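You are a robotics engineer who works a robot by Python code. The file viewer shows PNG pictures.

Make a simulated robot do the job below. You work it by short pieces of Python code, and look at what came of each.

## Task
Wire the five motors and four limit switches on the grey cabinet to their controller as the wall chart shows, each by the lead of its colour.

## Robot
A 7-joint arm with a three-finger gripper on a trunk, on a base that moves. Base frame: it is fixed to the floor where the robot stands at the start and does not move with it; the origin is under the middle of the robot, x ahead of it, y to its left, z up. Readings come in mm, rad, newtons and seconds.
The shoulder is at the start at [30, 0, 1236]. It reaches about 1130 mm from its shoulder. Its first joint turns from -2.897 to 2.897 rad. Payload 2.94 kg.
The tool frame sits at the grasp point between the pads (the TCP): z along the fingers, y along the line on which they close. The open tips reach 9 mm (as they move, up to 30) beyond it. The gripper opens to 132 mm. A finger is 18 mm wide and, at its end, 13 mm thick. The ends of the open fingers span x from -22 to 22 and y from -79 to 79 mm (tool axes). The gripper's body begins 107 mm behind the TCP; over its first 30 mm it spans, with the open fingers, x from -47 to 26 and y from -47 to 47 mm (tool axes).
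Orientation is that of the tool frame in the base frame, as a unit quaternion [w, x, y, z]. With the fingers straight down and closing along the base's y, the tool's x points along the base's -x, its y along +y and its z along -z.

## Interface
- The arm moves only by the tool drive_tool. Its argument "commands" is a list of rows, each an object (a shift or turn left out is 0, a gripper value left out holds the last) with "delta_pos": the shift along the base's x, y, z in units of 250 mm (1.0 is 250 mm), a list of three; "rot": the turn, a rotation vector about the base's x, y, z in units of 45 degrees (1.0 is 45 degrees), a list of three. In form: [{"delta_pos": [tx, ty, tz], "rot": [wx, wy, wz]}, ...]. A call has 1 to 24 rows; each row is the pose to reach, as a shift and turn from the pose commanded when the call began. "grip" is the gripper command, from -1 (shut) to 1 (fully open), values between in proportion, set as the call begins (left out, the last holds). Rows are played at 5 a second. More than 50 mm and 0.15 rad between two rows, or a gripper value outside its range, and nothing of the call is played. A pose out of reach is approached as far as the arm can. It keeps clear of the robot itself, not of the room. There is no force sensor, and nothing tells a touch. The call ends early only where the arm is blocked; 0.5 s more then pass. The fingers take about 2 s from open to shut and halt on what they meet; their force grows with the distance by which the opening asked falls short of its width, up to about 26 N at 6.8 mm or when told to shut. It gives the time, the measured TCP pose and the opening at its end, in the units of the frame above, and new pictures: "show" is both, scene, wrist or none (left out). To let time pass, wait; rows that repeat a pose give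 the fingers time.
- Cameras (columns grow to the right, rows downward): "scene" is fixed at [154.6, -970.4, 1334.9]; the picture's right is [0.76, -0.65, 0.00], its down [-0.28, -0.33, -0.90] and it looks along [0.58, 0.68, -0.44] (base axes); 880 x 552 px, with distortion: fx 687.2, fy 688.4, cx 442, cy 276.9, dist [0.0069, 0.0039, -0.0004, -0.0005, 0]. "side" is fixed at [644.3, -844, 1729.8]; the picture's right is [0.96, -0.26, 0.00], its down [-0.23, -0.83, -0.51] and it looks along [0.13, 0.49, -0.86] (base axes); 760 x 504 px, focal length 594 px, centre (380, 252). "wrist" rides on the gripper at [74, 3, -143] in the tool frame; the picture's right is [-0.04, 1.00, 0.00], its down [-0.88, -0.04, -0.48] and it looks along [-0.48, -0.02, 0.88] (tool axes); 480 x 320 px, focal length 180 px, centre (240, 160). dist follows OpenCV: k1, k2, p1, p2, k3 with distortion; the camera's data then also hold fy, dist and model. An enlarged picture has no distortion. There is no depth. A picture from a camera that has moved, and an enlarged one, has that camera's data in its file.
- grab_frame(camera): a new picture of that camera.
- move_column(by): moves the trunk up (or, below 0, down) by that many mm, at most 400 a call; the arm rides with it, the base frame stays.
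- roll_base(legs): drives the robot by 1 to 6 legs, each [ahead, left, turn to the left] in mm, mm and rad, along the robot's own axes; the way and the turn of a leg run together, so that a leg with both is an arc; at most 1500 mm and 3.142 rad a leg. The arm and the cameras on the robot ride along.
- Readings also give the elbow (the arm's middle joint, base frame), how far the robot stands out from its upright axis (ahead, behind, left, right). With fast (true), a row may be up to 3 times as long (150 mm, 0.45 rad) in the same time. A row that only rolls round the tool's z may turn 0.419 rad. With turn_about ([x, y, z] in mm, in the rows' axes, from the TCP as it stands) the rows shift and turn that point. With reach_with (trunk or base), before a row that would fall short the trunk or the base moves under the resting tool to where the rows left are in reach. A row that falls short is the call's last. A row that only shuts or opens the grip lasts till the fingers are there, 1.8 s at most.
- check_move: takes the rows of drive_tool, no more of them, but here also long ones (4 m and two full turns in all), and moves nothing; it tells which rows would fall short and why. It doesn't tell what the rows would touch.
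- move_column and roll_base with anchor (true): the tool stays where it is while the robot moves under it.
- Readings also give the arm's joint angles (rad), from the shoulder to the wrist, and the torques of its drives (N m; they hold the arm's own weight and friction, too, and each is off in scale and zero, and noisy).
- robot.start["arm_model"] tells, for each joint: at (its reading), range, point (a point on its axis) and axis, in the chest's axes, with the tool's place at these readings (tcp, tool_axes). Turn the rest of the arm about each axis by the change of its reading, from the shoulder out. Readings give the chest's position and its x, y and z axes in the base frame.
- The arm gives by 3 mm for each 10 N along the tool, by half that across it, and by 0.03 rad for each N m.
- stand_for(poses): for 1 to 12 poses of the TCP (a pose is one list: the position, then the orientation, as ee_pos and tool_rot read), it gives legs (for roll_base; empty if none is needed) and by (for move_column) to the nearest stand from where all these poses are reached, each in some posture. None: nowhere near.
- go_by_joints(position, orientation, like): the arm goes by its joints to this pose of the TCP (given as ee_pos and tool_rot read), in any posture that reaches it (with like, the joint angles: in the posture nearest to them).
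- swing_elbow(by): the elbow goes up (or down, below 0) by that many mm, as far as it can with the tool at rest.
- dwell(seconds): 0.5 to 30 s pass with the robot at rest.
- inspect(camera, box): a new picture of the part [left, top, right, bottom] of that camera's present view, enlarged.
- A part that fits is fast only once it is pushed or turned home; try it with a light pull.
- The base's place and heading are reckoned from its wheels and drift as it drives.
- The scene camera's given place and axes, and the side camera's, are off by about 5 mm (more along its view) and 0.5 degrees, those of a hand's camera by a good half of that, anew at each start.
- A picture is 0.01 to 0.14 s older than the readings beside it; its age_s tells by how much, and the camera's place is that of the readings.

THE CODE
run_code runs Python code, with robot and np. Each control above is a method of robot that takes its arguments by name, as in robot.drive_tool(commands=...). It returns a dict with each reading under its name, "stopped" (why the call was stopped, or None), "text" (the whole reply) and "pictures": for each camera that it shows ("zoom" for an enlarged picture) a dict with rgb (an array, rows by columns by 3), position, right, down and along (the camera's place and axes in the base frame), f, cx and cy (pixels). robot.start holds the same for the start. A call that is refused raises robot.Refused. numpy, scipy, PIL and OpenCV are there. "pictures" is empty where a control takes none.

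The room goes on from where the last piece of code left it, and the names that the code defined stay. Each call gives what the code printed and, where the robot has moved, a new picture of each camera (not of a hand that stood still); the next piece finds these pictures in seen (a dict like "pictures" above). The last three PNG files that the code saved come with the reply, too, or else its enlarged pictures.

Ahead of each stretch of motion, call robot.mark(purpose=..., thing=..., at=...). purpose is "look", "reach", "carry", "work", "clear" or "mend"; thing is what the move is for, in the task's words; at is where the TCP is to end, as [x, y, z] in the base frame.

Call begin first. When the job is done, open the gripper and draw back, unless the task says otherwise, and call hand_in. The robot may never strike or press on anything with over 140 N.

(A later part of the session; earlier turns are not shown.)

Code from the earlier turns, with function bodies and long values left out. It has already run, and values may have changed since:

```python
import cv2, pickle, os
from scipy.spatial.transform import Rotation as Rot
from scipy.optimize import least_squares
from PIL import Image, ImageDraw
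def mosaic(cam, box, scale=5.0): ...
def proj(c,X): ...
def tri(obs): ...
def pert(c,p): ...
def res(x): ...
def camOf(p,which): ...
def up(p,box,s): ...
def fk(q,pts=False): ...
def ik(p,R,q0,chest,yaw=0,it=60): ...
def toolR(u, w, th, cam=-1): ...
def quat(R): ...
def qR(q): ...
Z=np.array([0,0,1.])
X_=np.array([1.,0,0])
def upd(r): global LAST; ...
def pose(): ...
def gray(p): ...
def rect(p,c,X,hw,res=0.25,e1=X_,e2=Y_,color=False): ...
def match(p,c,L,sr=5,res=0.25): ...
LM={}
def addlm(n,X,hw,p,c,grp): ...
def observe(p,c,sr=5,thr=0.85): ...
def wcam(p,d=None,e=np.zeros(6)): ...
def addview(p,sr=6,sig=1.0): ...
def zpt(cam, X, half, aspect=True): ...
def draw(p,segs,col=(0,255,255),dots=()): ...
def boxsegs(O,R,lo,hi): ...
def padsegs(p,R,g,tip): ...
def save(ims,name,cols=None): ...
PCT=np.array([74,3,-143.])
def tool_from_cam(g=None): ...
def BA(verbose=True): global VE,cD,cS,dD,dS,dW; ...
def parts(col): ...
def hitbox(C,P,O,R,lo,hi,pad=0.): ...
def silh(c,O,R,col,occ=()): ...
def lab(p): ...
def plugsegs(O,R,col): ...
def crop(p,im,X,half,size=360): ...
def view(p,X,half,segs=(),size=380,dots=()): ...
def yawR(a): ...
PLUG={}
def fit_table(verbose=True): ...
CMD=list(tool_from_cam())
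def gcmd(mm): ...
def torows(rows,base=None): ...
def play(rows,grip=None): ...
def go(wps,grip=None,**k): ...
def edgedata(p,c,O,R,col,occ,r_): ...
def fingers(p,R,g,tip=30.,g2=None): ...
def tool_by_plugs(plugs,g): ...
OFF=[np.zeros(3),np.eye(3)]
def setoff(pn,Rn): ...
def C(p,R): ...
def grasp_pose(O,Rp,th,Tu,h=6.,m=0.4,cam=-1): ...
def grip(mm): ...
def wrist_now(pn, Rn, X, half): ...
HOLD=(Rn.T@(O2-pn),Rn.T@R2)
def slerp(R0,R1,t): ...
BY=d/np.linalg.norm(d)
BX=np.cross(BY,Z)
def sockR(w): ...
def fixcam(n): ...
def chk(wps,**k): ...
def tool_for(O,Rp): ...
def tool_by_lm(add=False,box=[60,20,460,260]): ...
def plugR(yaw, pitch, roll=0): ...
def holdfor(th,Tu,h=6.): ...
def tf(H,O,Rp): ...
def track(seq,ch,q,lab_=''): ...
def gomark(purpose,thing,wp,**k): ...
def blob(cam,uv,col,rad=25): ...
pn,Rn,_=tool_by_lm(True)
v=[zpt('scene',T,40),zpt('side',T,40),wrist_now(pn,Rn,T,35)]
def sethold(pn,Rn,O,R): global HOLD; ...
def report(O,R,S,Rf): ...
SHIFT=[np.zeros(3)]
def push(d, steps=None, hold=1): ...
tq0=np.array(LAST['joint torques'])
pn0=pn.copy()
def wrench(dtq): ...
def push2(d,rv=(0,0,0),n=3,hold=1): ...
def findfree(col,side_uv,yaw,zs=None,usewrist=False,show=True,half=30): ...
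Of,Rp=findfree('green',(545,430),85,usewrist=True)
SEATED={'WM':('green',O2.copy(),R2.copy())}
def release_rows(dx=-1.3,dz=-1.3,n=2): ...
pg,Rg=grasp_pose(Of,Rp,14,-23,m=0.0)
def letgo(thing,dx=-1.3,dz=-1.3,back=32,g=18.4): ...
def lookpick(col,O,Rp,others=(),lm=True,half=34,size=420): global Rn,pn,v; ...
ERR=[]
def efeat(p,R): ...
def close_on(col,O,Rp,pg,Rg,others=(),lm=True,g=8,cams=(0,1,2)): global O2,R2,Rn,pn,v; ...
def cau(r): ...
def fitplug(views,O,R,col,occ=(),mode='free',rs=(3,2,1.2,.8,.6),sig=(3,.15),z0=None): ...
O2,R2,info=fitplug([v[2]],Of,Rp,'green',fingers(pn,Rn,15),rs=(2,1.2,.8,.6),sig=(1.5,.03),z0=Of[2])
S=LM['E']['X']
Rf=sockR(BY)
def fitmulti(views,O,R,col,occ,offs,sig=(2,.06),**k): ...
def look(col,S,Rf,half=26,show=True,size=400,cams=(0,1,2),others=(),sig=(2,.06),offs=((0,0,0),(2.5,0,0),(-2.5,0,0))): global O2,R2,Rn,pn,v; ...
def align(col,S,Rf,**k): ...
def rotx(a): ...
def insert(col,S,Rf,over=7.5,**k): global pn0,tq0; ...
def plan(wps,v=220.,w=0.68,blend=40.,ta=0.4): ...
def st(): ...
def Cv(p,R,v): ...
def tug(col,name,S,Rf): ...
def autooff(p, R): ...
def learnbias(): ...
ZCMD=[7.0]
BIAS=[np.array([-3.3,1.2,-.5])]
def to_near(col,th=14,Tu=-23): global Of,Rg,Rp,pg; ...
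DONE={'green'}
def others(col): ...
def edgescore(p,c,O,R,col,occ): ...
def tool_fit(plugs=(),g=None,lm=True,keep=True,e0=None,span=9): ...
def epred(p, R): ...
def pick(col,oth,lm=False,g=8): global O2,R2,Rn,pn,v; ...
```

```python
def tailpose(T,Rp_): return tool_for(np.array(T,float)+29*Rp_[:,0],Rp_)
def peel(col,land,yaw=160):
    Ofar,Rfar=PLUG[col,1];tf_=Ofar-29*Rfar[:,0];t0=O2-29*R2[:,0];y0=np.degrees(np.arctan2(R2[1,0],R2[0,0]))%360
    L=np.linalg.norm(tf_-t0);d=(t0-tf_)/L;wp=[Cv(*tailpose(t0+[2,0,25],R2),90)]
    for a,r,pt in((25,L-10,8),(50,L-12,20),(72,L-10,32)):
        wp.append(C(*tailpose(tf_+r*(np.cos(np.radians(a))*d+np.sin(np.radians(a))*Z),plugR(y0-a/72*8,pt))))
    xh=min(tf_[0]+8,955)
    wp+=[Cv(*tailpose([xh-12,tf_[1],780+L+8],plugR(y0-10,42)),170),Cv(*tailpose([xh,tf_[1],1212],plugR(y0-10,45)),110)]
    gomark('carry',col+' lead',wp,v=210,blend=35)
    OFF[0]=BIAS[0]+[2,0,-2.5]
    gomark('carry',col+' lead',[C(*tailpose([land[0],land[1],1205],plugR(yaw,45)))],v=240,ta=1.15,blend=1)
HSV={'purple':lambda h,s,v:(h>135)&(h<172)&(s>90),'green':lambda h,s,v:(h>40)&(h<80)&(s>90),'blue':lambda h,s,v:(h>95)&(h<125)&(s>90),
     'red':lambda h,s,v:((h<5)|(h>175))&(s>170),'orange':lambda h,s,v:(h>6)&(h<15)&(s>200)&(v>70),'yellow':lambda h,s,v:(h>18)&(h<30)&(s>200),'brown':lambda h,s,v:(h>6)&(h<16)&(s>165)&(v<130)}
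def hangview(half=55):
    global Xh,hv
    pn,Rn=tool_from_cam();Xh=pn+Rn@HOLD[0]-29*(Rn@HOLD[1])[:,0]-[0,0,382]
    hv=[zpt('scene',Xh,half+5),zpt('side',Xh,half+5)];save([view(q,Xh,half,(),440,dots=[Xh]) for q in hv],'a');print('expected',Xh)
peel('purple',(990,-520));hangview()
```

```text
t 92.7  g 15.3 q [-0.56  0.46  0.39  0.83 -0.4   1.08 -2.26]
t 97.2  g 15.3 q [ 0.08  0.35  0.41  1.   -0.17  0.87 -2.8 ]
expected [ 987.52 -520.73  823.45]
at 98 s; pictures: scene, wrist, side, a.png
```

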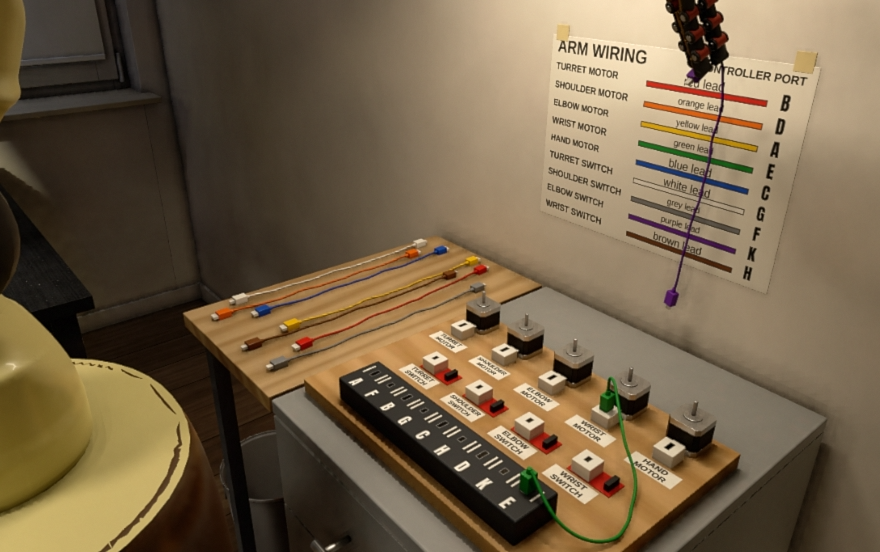

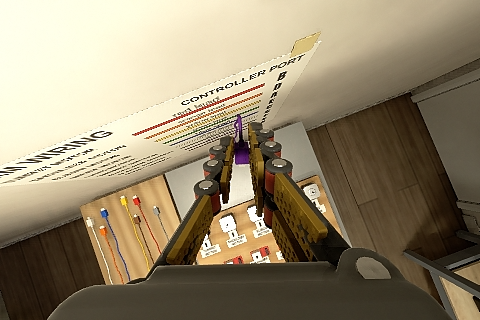

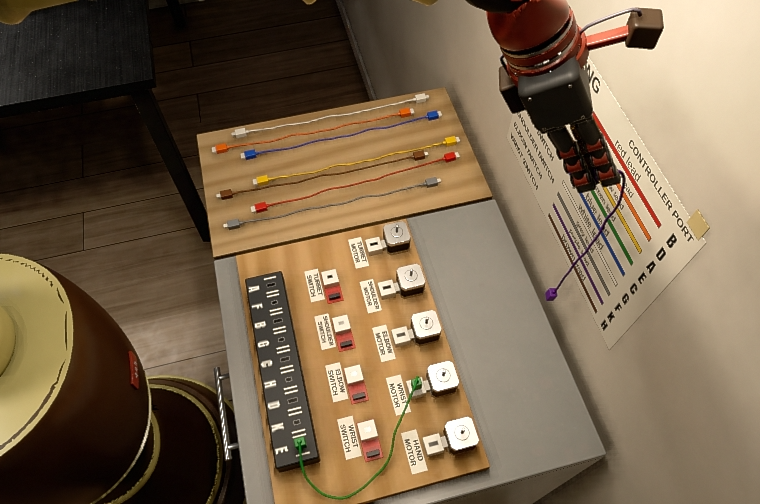

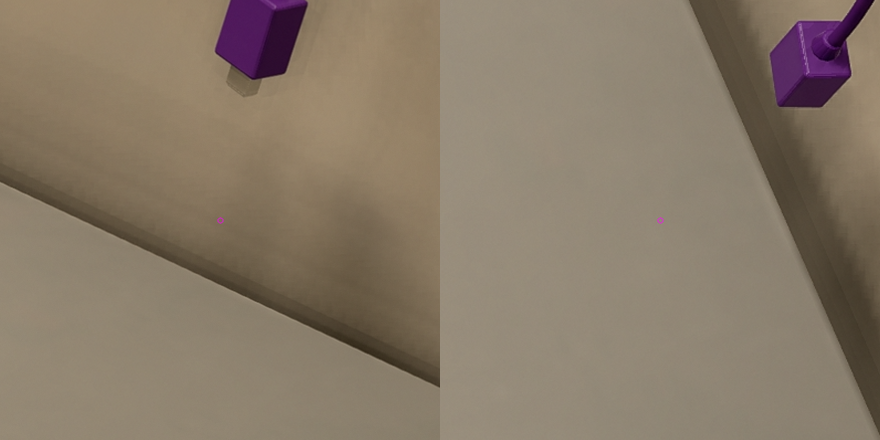

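```python
def hangfit(col,uvs=None,X=None):
    global Xh,Rhg
    if X is None: X,e=tri([(fixcam('scene'),uvs[0]),(fixcam('side'),uvs[1])])
    vs=[zpt('scene',X,35),zpt('side',X,35)];best=[]
    for a in range(0,180,22):
        R=yawR(np.radians(a))@sockR(X_);O,R,info=fitplug(vs,X+9*R[:,0],R,col,sig=(6,.3),rs=(4,3,2,1.2,.8,.6));best.append((sum(info['inl'])/sum(info['n']),O,R))
    best.sort(key=lambda b:-b[0]);s,O,R=best[0];Xh,Rhg=O,R
    print('score',round(s,2),'front',O,'u',R[:,0],'flat-face azimuth',[(round(b[0],2),round(np.degrees(np.arctan2(b[2][1,2],b[2][0,2]))%180)) for b in best[:5]])
    save([view(q,X,28,plugsegs(O,R,col),300) for q in vs],'a')
hangfit('purple',[(671.5,298),(551,294)])
```

```text
score 0.29 front [1017.04 -508.8   847.94] u [-0.04  0.05 -1.  ] flat-face azimuth [(0.29, 26), (0.29, 26), (0.25, 153), (0.24, 62), (0.21, 40)]
at 100 s; pictures: a.png
```

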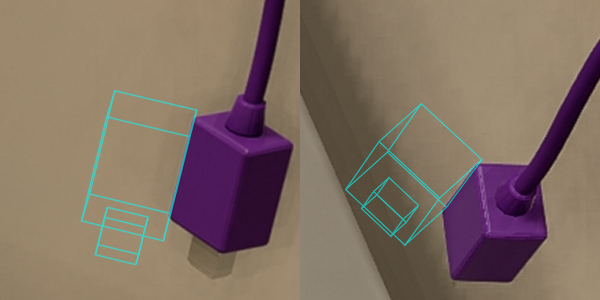

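```python
def blobc(q,col):
    h,s,v_=cv2.split(cv2.cvtColor(cv2.GaussianBlur(q['rgb'],(0,0),1),cv2.COLOR_RGB2HSV));m=HSV[col](h,s,v_).astype(np.uint8)
    m=cv2.morphologyEx(m,cv2.MORPH_CLOSE,np.ones((3,3),np.uint8));dt=cv2.distanceTransform(np.pad(m,1),cv2.DIST_L2,5)[1:-1,1:-1]
    n,lb,stt,cen=cv2.connectedComponentsWithStats((dt>.55*dt.max()).astype(np.uint8));k=lb[np.unravel_index(dt.argmax(),dt.shape)]
    return cen[k]+.5
def blob3(col,X,half=70):
    vs=[zpt('scene',X,half),zpt('side',X,half)];X,e=tri([(q['cam'],blobc(q,col)) for q in vs]);print('blob',X,round(e[0],1));return X
hangfit('purple',X=blob3('purple',np.array([1015,-525,865.])))
```

```text
blob [1028.73 -521.87  856.92] 0.0
score 1.0 front [1028.25 -521.33  845.9 ] u [-0.04  0.05 -1.  ] flat-face azimuth [(1.0, 163), (0.99, 163), (0.99, 163), (0.99, 163), (0.99, 163)]
at 100 s; pictures: a.png
```

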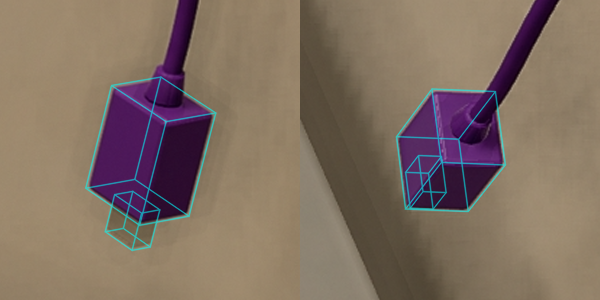

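```python
def lay_to_port(col,port,land,yaw=160,d=180):
    global S,Rf
    S=LM[port]['X'];Rf=sockR(BY);R0_=plugR(yaw,45)
    p,R=tool_from_cam();t0=p+SHIFT[0]*0+R@HOLD[0]-29*(R@HOLD[1])[:,0];off=Xh-t0;off[2]=0
    t1=np.array([land[0],land[1],0.])-off;t1[2]=t0[2]-(Xh[2]-8-774.4)+3
    dv=np.array([np.cos(np.radians(d)),np.sin(np.radians(d)),0]);t2=t1+dv*42-[0,0,45]
    e=S+[0,0,60];t3=t2+(e-t2)*.42;t3[2]=1015;t4=t2+(e-t2)*.85;t4[2]=935
    OFF[0]=BIAS[0]+epred(*tool_for(S,Rf));OFF[1]=np.eye(3)
    wp=[Cv(*tailpose(t1,R0_),80),Cv(*tailpose(t2,R0_),85),C(*tailpose(t3,slerp(R0_,Rf,.4))),C(*tailpose(t4,slerp(R0_,Rf,.9))),Cv(*tool_for(S+[0,0,48],Rf),90),Cv(*tool_for(S+[0,0,24],Rf),50)]
    gomark('carry',col+' lead',wp,v=150,blend=25)
    look(col,S,Rf,half=32,sig=(3,.08),others=[SEATED[k] for k in SEATED if len(k)==2][:0])
lay_to_port('purple','K',(1005,-520),d=172)
```

```text
t 107.6  g 15.3 q [-0.25  0.13  1.43  1.22 -1.23  1.43 -0.35]
plugs 0 0/0 lm 7 shift [-0.96  3.07 -2.63] pred [-0.17  2.8  -3.07] rot [ 0.    0.11 -0.21]
in-hand change [-0.21 -0.14  0.51] [ 0.1  -1.37  0.14] {'inl': [96, 89, 97], 'n': [117, 107, 135]} tip [-23.51   0.21  -0.03]
nose tip off [ 0.77  0.07 14.93] front face [ 0.81 -0.16 22.93] rot [ 1.63  0.26 -0.36]
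at 108 s; pictures: scene, wrist, side, a.png
```

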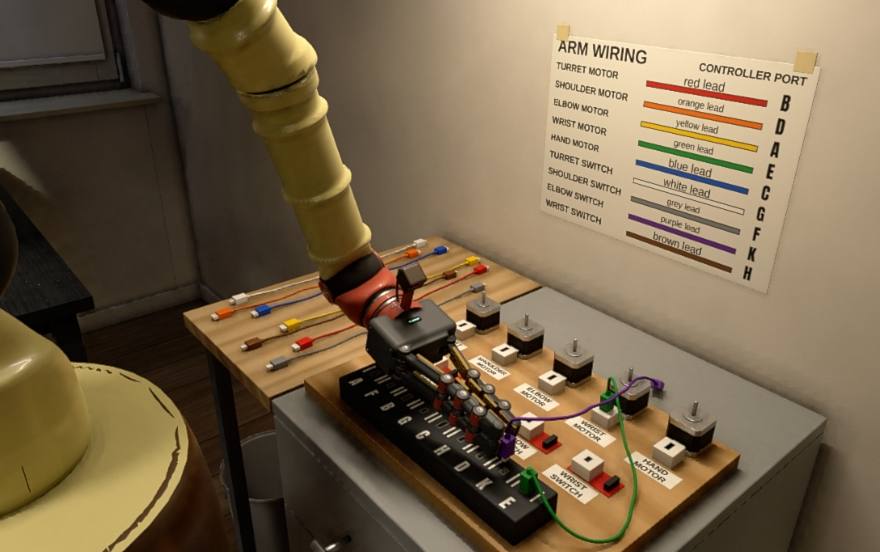

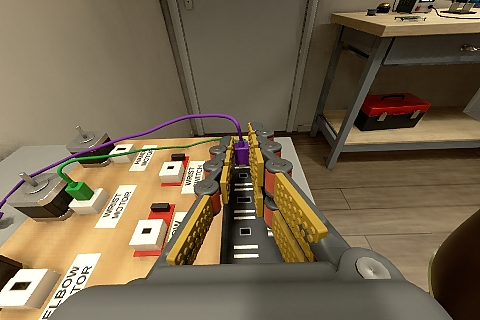

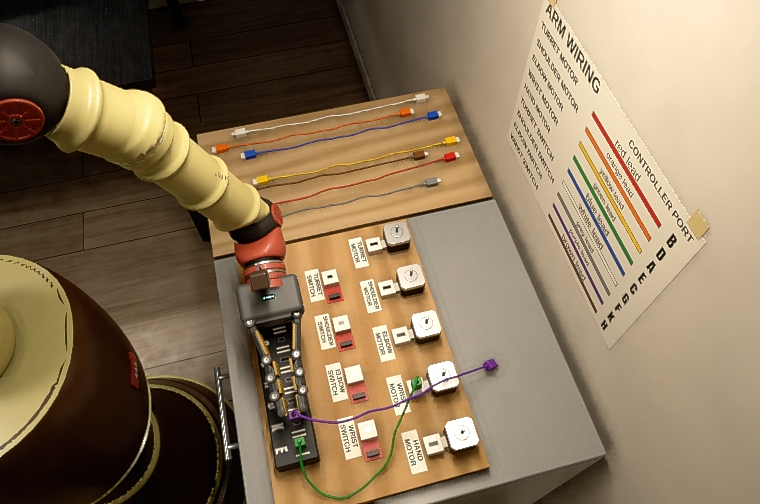

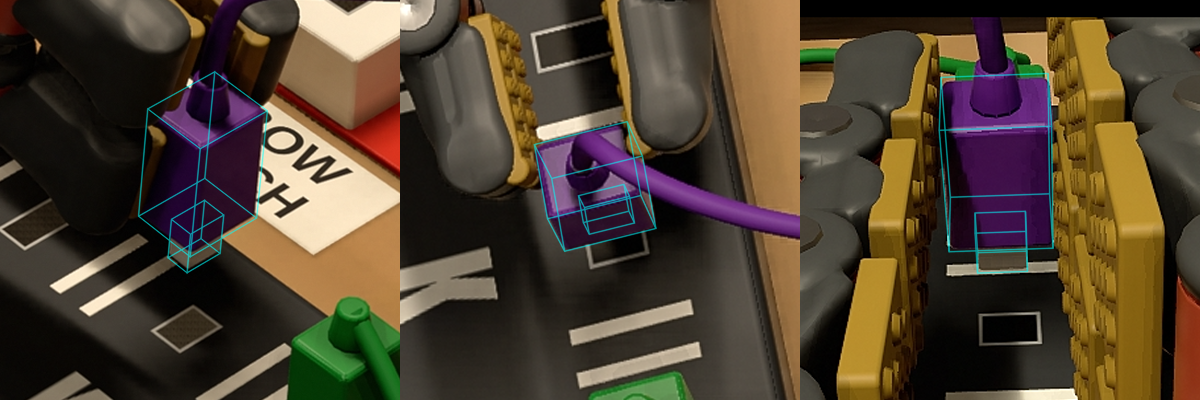

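```python
def insert(col,S,Rf,over=6.5,**k):
    global tq0,pn0
    sethold(pn,Rn,O2,R2);e=O2+8*R2[:,0]-S
    robot.mark(purpose='work',thing=col+' lead',at=[float(a) for a in pn-[0,0,e[2]+8]])
    tq0=np.array(LAST['joint torques']);pn0=pn.copy();p0,R0=CMD;l=np.array([-e[0],-e[1],0])
    play([(p0+l-[0,0,d],R0) for d in((e[2]-1.2)*.5,e[2]-1.2,e[2]+1.2,e[2]+3.5)])
    look(col,S,Rf,offs=[(0,0,0)],show=False,**k);e2=O2+8*R2[:,0]-S;print('force',wrench(np.array(LAST['joint torques'])-tq0))
    if e2[2]>-.8 or np.abs(e2[:2]).max()>1.1:
        look(col,S,Rf,offs=[(0,0,0),(-2,0,0)],**k);print('NOT ENTERED');return False
    tilt=Rot.from_matrix(R2@Rf.T).as_rotvec()@BX*57.3
    push2([0,float(np.clip(-.6+.35*tilt,-1.5,.5)),-(8-3.5+over)],(0.9,0,0),n=4,hold=1)
    look(col,S,Rf,offs=[(0,0,0),(-1.5,0,0)],**k);print('force',wrench(np.array(LAST['joint torques'])-tq0),'hand moved',pn-pn0)
    ZCMD[0]=(e[2]+8+over)+(pn-pn0)[2]
    return (O2-S)[2]<.4
def plugin(col,name,tilt=.8,**k):
    align(col,S,rotx(tilt)@Rf,show=False,**k)
    e=O2+8*R2[:,0]-S
    if np.abs(e[:2]).max()>2.5 or not 1<e[2]<5: look(col,S,Rf,**k);print('CHECK');return False
    return insert(col,S,Rf,**k) and tug(col,name,S,Rf)
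print(plugin('purple','K'))
ims=[np.array(Image.open('a.png'))]
Xq=blob3('purple',np.array([925,-555,790.]),50);fv=[zpt('scene',Xq,45),zpt('side',Xq,45)]
save([view(q,Xq,40,(),400) for q in fv],'b')
```

```text
off [-2.55  3.22 -4.9 ] [ 0.26  0.16 -0.26]
t 108.8  g 15.3 q [-0.26  0.17  1.44  1.2  -1.24  1.43 -0.32]
plugs 0 0/0 lm 7 shift [-0.65  3.4  -2.79] pred [-0.61  2.96 -2.86] rot [-0.05  0.11 -0.2 ]
in-hand change [ 0.18  0.02 -0.28] [0.27 0.35 0.02] {'inl': [97, 86, 111], 'n': [117, 110, 139]} tip [-23.69   0.2    0.11]
nose tip off [-0.76  0.17  3.94] front face [-0.8   0.11 11.94] rot [-0.34 -0.25 -0.1 ]
plugs 0 0/0 lm 7 shift [-0.31  3.85 -3.38] pred [-0.49  2.93 -2.97] rot [ 0.06  0.11 -0.12]
in-hand change [0.07 0.03 0.16] [ 0.16 -0.68 -0.25] {'inl': [85, 88, 84], 'n': [95, 110, 122]} tip [-23.76   0.06   0.23]
nose tip off [-0.17 -0.19 -2.18] front face [-0.23 -0.28  5.82] rot [ 0.66 -0.49 -0.36]
force [-0.28 -2.1   5.97]
plugs 0 0/0 lm 8 shift [-1.43  2.88 -2.69] pred [-0.35  3.48 -3.25] rot [ 0.02  0.09 -0.19]
in-hand change [-0.45  0.18 -0.22] [ 0.44  1.12 -0.05] {'inl': [61, 72, 81], 'n': [89, 111, 121]} tip [-23.24  -0.    -0.12]
nose tip off [ 0.12 -0.44 -7.95] front face [ 0.07 -0.3   0.05] rot [-1.01 -0.33 -0.74]
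force [-3.62  2.08 18.52] hand moved [  1.14   0.   -12.52]
plugs 0 0/0 lm 8 shift [-0.55  3.68 -2.51] pred [-0.35  3.45 -3.25] rot [ 0.01  0.08 -0.26]
in-hand change [-0.51  0.12 -0.19] [ 0.65  1.46 -0.06] {'inl': [59, 72, 84], 'n': [89, 110, 118]} tip [-23.17   0.05  -0.3 ]
nose tip off [ 0.15 -0.48 -8.02] front face [ 0.15 -0.34 -0.02] rot [-1.01 -0.06 -0.81]
pull [-1.22  2.37  0.52]
True
blob [ 904.28 -571.45  784.48] 0.2
at 112 s; pictures: scene, wrist, side, a.png, b.png
```

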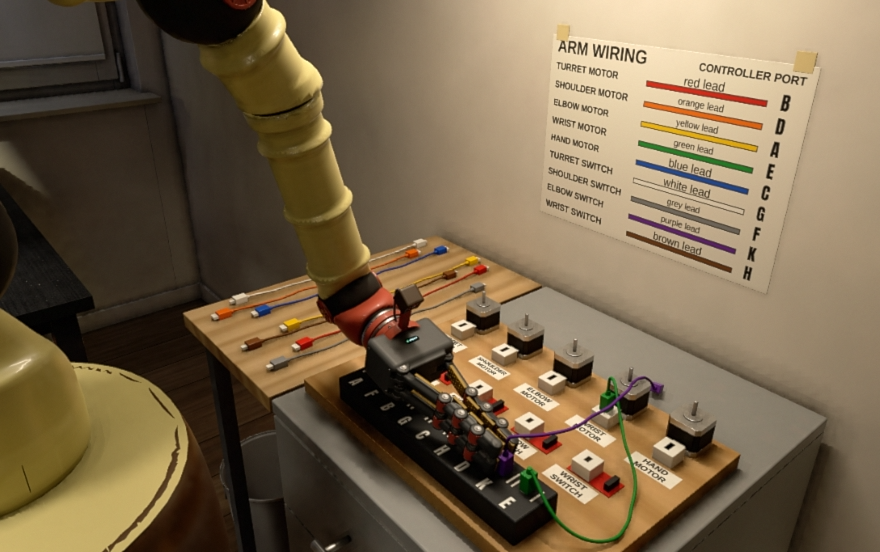

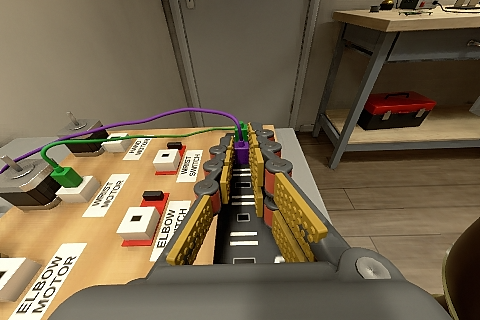

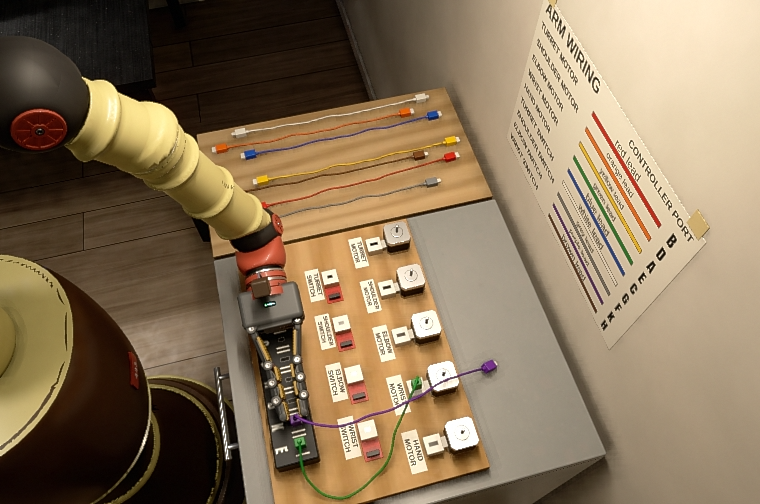

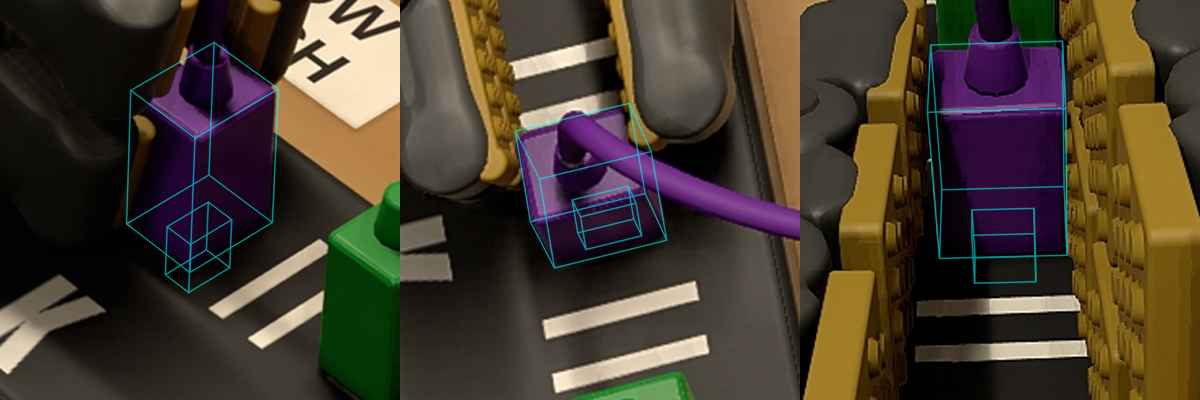

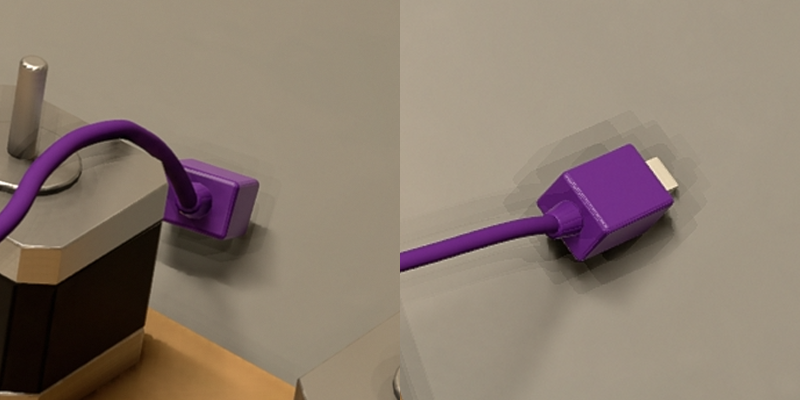

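```python
def freefit(col,X,yaws=(0,),pitches=(0,20,40),rolls=(0,45,90),show=True,occ=(),extra=()):
    vs=[zpt('scene',X,35),zpt('side',X,35)]+list(extra);best=[]
    for y_ in yaws:
        for pt in pitches:
            for rl in rolls:
                R=plugR(y_,pt,rl);O,R,info=fitplug(vs,X+10*R[:,0],R,col,occ,sig=(6,.35),rs=(4,3,2,1.2,.8,.6));best.append((sum(info['inl'])/sum(info['n']),O,R,info))
    best.sort(key=lambda b:-b[0])
    for b in best[:3]: print(round(b[0],2),b[1],Rot.from_matrix(b[2]).as_euler('ZYX',degrees=True),b[3])
    s,O,R,info=best[0]
    if R[2,2]<0 and abs(R[2,2])>abs(R[2,1]): R=R@np.diag([1,-1,-1.])
    low=min(min(a[2],b[2]) for a,b in plugsegs(O,R,col));print('lowest corner',round(low,1))
    if show: save([view(q,X,26,plugsegs(O,R,col),340) for q in vs],'b')
    return O,R
Of,Rp=freefit('purple',Xq,yaws=(10,))
```

```text
0.67 [ 914.07 -569.52  779.91] [15.92 28.29  0.44] {'inl': [87, 114], 'n': [136, 165]}
0.62 [ 914.01 -569.49  779.84] [16.27 28.52  0.66] {'inl': [89, 113], 'n': [160, 164]}
0.62 [ 914.   -569.48  779.84] [16.27 28.53  0.66] {'inl': [89, 113], 'n': [160, 164]}
lowest corner 774.2
at 112 s; pictures: b.png
```

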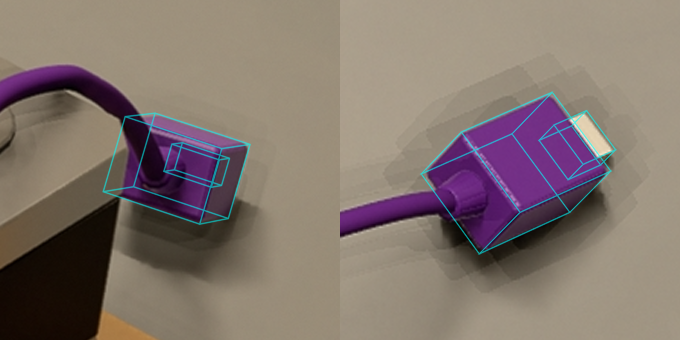

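```python
def grasp2(O,Rp,motor):
    u,w=Rp[:,0],Rp[:,2];pt=np.degrees(np.arcsin(-u[2]))
    th=min(45 if motor else 50,32+.75*max(pt,0));Tu=-11.4-((th-32)/13*4 if motor else 0)
    R=toolR(u,w,th);Tw=12.5+(Tu+1.2)*np.tan(np.radians(th));Tw=max(Tw,2 if motor else 0) if pt>5 else -9
    while min((O+Tu*u+Tw*w+R@np.array(c))[2] for c in((22,7.5,0),(22,14,-1),(9,-7.5,0),(9,-14,-1)))<774.5: Tw+=.05
    print('pitch',round(pt),'theta',round(th),'T',round(Tu,1),round(Tw,1));return O+Tu*u+Tw*w-R[:,2]*30,R
def to_free(col,motor,oth=()):
    global pg,Rg
    pg,Rg=grasp2(Of,Rp,motor);p0,R0=CMD;OFF[0]=BIAS[0]+[1,0,0]+epred(pg,Rg);OFF[1]=np.eye(3)
    a=p0+[20,10,80];b=pg-Rg[:,2]*130;b[2]=max(b[2],955)
    wp=[(a,slerp(R0,Rg,.15)),C(b,slerp(R0,Rg,.92)),Cv(pg-Rg[:,2]*45,Rg,130),Cv(pg-Rg[:,2]*24,Rg,60)]
    gomark('reach',col+' lead',wp,grip=24,v=200,blend=35)
    lookpick(col,Of,Rp,oth,lm=False,half=34,size=400);print('err (u,v,w)',Rp.T@(pn-pg+Rg[:,2]*24))
letgo('purple lead',dx=0,dz=0,g=20);to_free('purple',False)
```

```text
pitch 28 theta 50 T -11.4 0.3
t 119.9  g 24.4 q [ 0.3   0.36  1.1   0.81  0.39  0.57 -0.87]
plugs 1 144/144 lm 0 shift [ 0.07 -1.32 -2.74] pred [ 1.09  1.06 -2.47] rot [-0.02  0.01 -0.01]
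err (u,v,w) [-2.95 -1.53 -2.18]
at 120 s; pictures: scene, wrist, side, a.png
```

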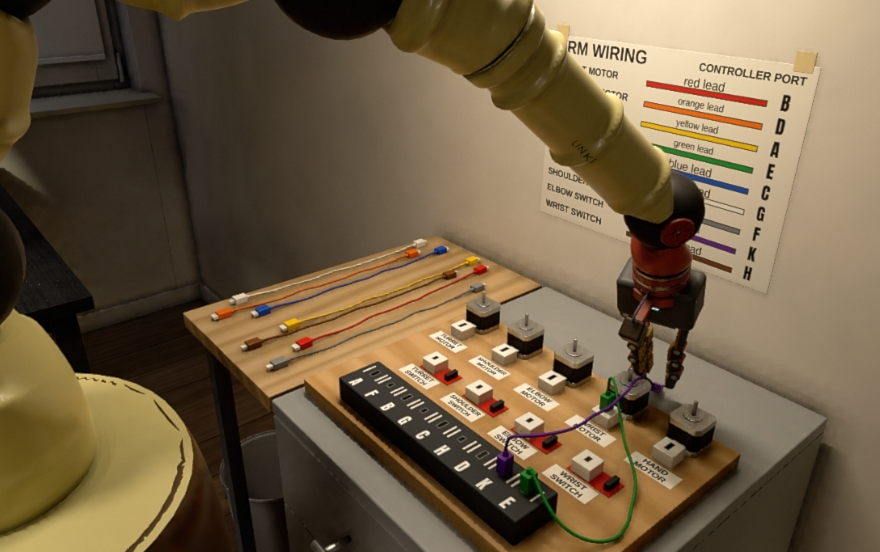

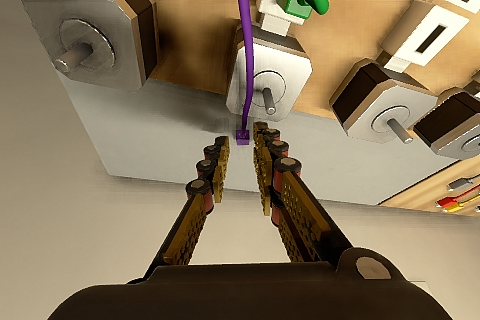

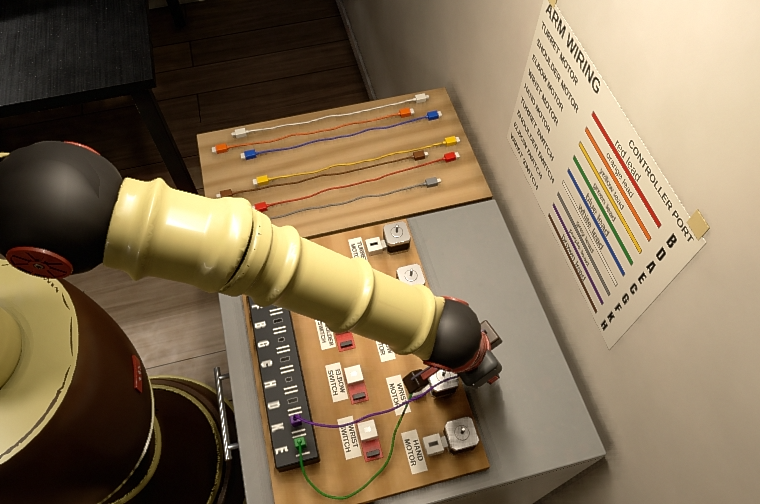

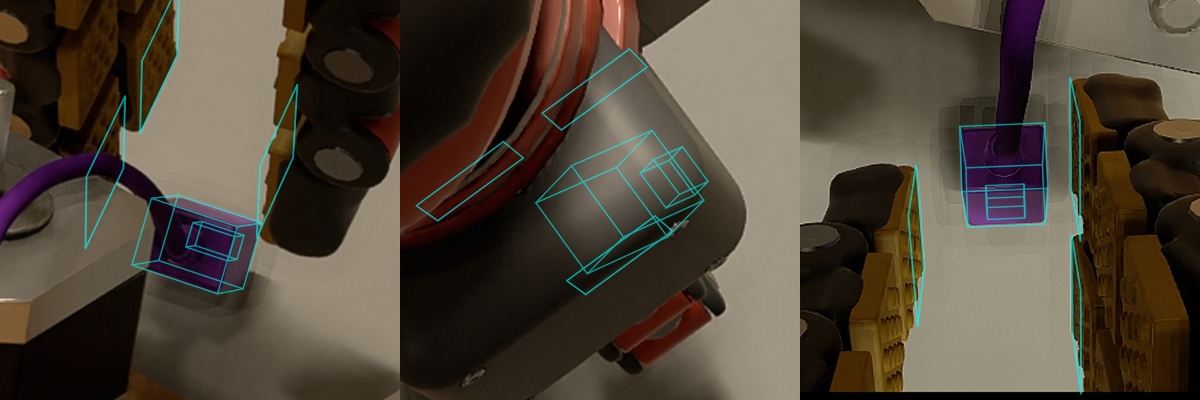

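```python
print(pick('purple',[]))
```

```text
off [-4.24 -0.21 -3.56] [-0.08  0.04 -0.07]
t 121.5  g 24.4 q [ 0.29  0.43  1.09  0.78  0.41  0.56 -0.88]
plugs 1 132/144 lm 0 shift [ 0.29 -0.91 -2.41] pred [ 0.07 -1.32 -2.74] rot [ 0.01 -0.01  0.01]
err (u,v,z) [ 0.12  0.57 -0.12]
off [-4.35  0.36 -3.72] [ 0.28 -0.09 -0.09]
width 15.4
plugs 0 0/0 lm 0 shift [ 0.29 -0.91 -2.41] pred [ 0.29 -0.91 -2.41] rot [0. 0. 0.]
plug moved [ 0.47 -1.06  0.26] [-0.65  0.34 -0.3 ] {'inl': [74], 'n': [96]}
tip in plug frame [-10.7    0.15   0.52]
off [-2.92  0.04 -3.84] [-0.01 -0.11 -0.16]
True
at 123 s; pictures: scene, wrist, side, a.png
```

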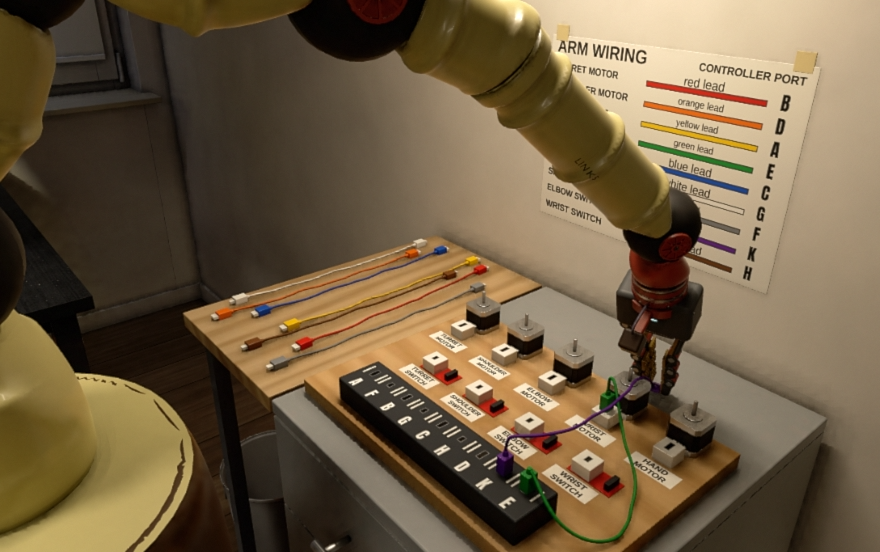

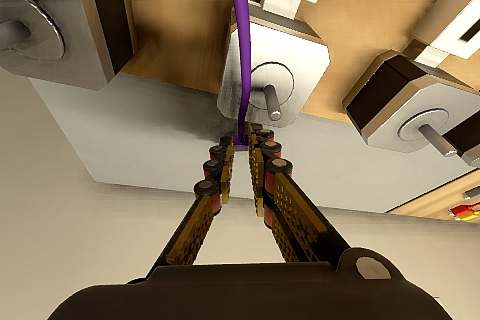

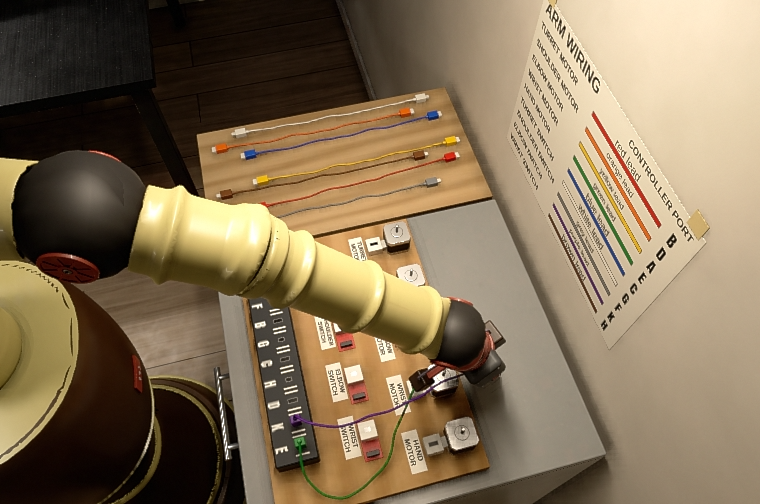

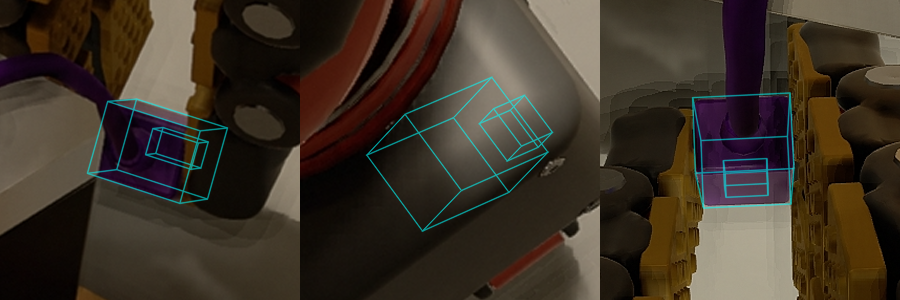

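```python
def to_dev(col,dev,via,**k):
    global S,Rf
    S=LM[dev]['X'];Rf=sockR(BY);R0_=R2.copy();t0=O2-29*R2[:,0]
    wp=[Cv(*tailpose(t0+[-4,0,40],R0_),80)]
    OFF[0]=BIAS[0]+epred(*tool_for(S,Rf));OFF[1]=np.eye(3)
    wp+=[C(*tailpose(p,slerp(R0_,Rf,f))) for p,f in via]
    dx=-2.5 if dev[1]=='M' else 0
    wp+=[Cv(*tool_for(S+[dx,-3,62],Rf),100),Cv(*tool_for(S+[dx,0,30 if dev[1]=='M' else 25],Rf),55)]
    gomark('carry',col+' lead',wp,v=160,blend=30)
    look(col,S,Rf,half=36,sig=(3,.08),**k)
to_dev('purple','ES',[((845,-600,960),.15),((735,-660,1065),.45),((655,-675,1010),.75),((650,-640,935),.95)])
```

```text
t 130.4  g 15.4 q [-0.13  0.06  1.2   1.22 -0.85  0.99 -0.81]
plugs 0 0/0 lm 18 shift [ 0.46  1.62 -1.1 ] pred [ 0.78  2.03 -2.58] rot [ 0.04  0.22 -0.03]
in-hand change [ 0.71 -0.05 -0.11] [ 1.    0.24 -0.12] {'inl': [118, 55, 64], 'n': [123, 73, 90]} tip [-11.41   0.19   0.58]
nose tip off [-0.43 -0.4  17.42] front face [-0.43 -0.39 25.42] rot [-0.05 -0.03 -0.93]
at 130 s; pictures: scene, wrist, side, a.png
```

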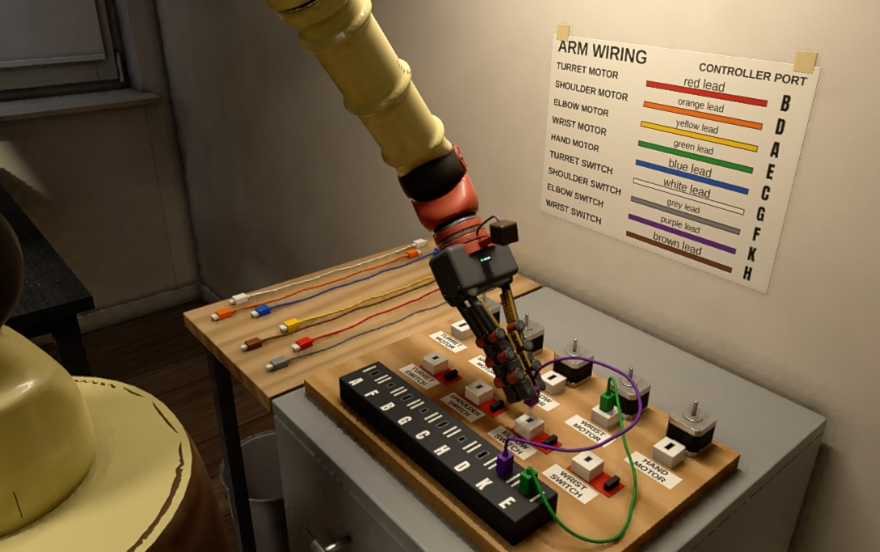

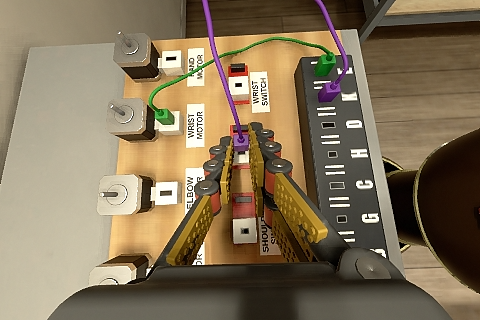

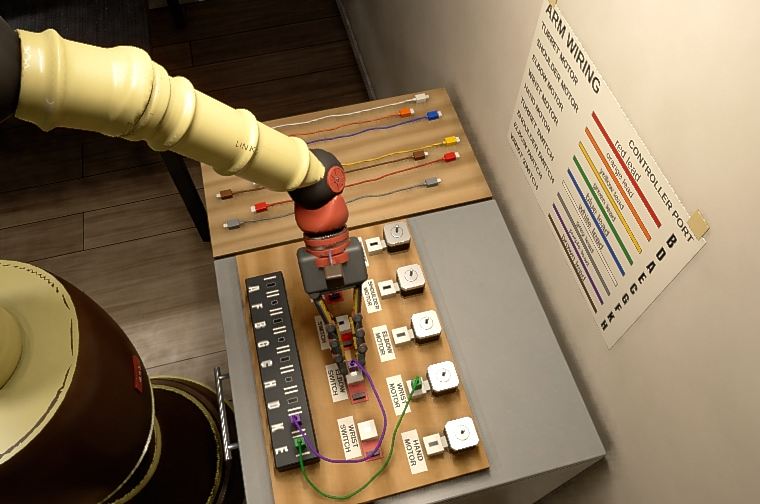

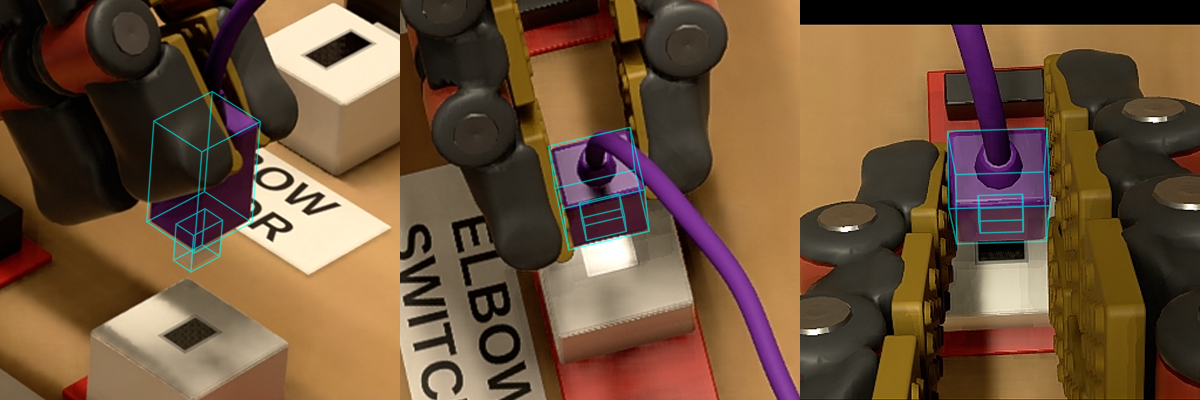

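```python
def tug(col,name,S,Rf):
    sag=ZCMD[0];p0,R0=CMD;robot.mark(purpose='work',thing=col+' lead',at=[float(a) for a in pn])
    R1=rotx(-.8)@R0;piv=p0+R0@HOLD[0];p1=piv+rotx(-.8)@(p0-piv)
    play([(p1+[0,0,(sag+3)*.5],R1),(p1+[0,0,sag+3],R1)])
    look(col,S,Rf,offs=[(0,0,0)],show=False);print('pull',wrench(np.array(LAST['joint torques'])-tq0))
    ok=(O2-S)[2]<.5
    if ok: SEATED[name]=(col,O2.copy(),R2.copy())
    return ok
print(plugin('purple','ES'))
```

```text
off [-2.98  2.85 -1.89] [0.19 0.08 0.07]
t 131.8  g 15.4 q [-0.12  0.08  1.2   1.22 -0.86  0.96 -0.81]
plugs 0 0/0 lm 18 shift [ 1.09  1.35 -2.07] pred [ 0.46  1.62 -1.1 ] rot [ 0.05  0.21 -0.09]
in-hand change [ 0.18 -0.03 -0.09] [-0.1  -0.51 -0.57] {'inl': [107, 61, 52], 'n': [122, 87, 91]} tip [-11.59   0.1    0.77]
nose tip off [ 0.19 -0.54  3.37] front face [ 0.13 -0.69 11.37] rot [ 0.29 -0.46 -0.36]
plugs 0 0/0 lm 18 shift [ 0.86  0.95 -1.2 ] pred [ 0.46  1.63 -1.1 ] rot [-0.03  0.24 -0.11]
in-hand change [ 0.05  0.08 -0.04] [-0.34  1.46  1.39] {'inl': [93, 51, 60], 'n': [97, 60, 93]} tip [-11.65   0.3    0.52]
nose tip off [-0.28 -0.27 -2.74] front face [-0.14 -0.19  5.25] rot [-0.56  0.99 -0.04]
force [-1.23 -0.73  4.9 ]
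plugs 0 0/0 lm 19 shift [ 0.53  2.13 -0.59] pred [ 0.8   1.05 -1.19] rot [-0.07  0.25 -0.08]
in-hand change [ 0.05  0.11 -0.06] [-0.17  1.63  1.39] {'inl': [90, 50, 60], 'n': [91, 61, 92]} tip [-11.66   0.28   0.5 ]
nose tip off [-0.13 -0.24 -8.25] front face [ 0.01 -0.2  -0.25] rot [-0.32  0.96 -0.07]
force [-2.24 -1.49 13.81] hand moved [ -0.04   0.43 -11.49]
plugs 0 0/0 lm 19 shift [ 0.93  1.78 -1.83] pred [ 0.79  1.06 -1.18] rot [-0.06  0.3  -0.08]
in-hand change [ 0.11  0.11 -0.06] [-0.42  1.75  1.72] {'inl': [90, 50, 61], 'n': [91, 60, 93]} tip [-11.72   0.34   0.47]
nose tip off [-0.21 -0.27 -8.27] front face [ 0.01 -0.2  -0.28] rot [-0.49  1.6   0.13]
pull [ 0.82  1.08 -3.25]
True
at 135 s; pictures: scene, wrist, side, a.png
```

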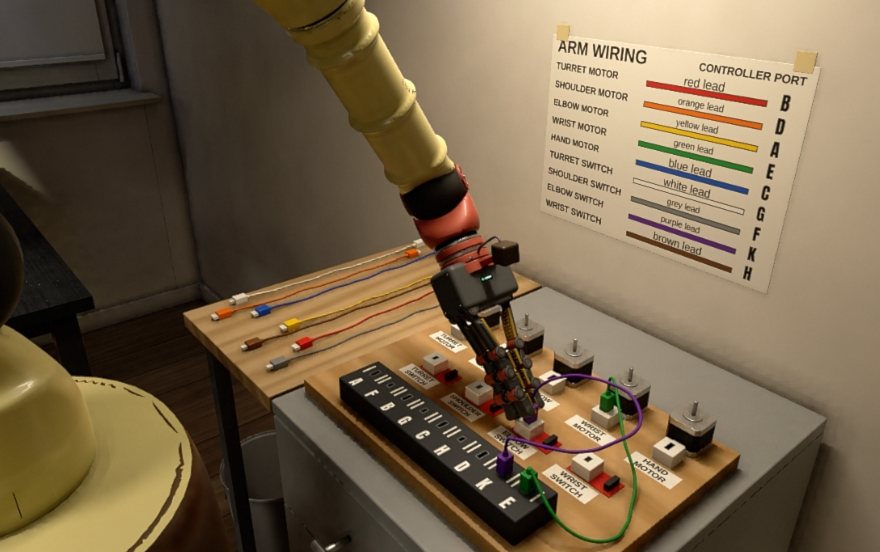

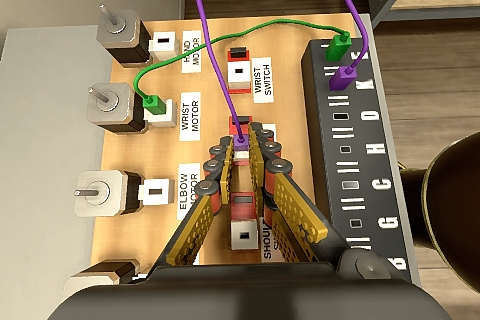

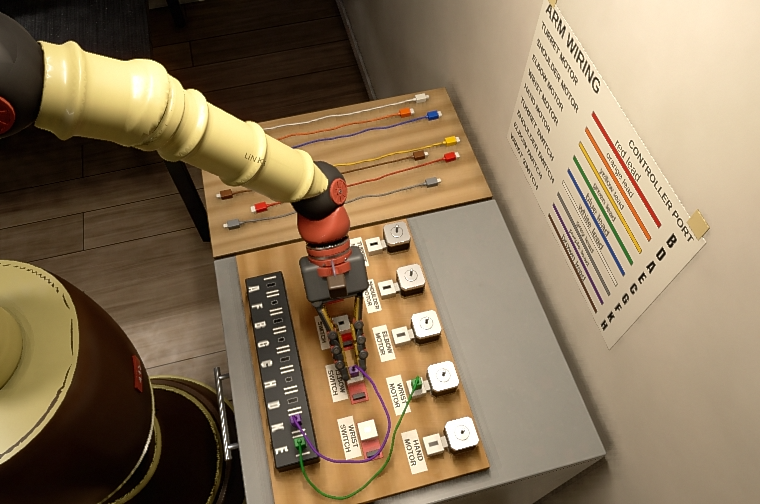

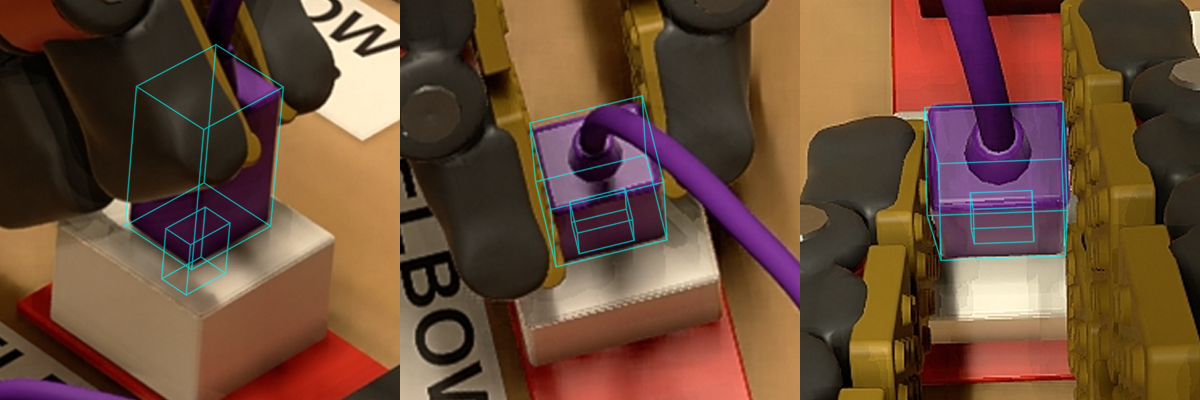

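```python
DONE.add('purple')
def to_near(col,th=14,Tu=-23,extra=()):
    global pg,Rg,Of,Rp
    Of,Rp=PLUG[col,0];pg,Rg=grasp_pose(Of,Rp,th,Tu,m=0.0);p0,R0=CMD;autooff(pg,Rg)
    a=p0+[-5,30,70];a[2]=max(a[2],965)
    wp=[(a,slerp(R0,Rg,.12)),C(pg+[15,-40,125],slerp(R0,Rg,.88)),Cv(pg-Rg[:,2]*42,Rg,150),Cv(pg-Rg[:,2]*20,Rg,60)]
    gomark('reach',col+' lead',wp,grip=23,v=220,blend=40)
    lookpick(col,Of,Rp,others(col)+list(extra),lm=False,half=30,size=300);print('err (u,v,z)',Rp.T@(pn-pg+Rg[:,2]*20))
letgo('purple lead',dx=0,dz=-1.5,g=20);to_near('orange')
```

```text
t 141.1  g 23.2 q [-0.74  0.41  0.85  1.12  0.21  0.94 -2.51]
plugs 7 1009/1254 lm 0 shift [ 1.73  3.99 -2.31] pred [ 3.08  3.78 -2.29] rot [0.07 0.   0.1 ]
err (u,v,z) [ 3.19 -0.23 -0.71]
at 141 s; pictures: scene, wrist, side, a.png
```

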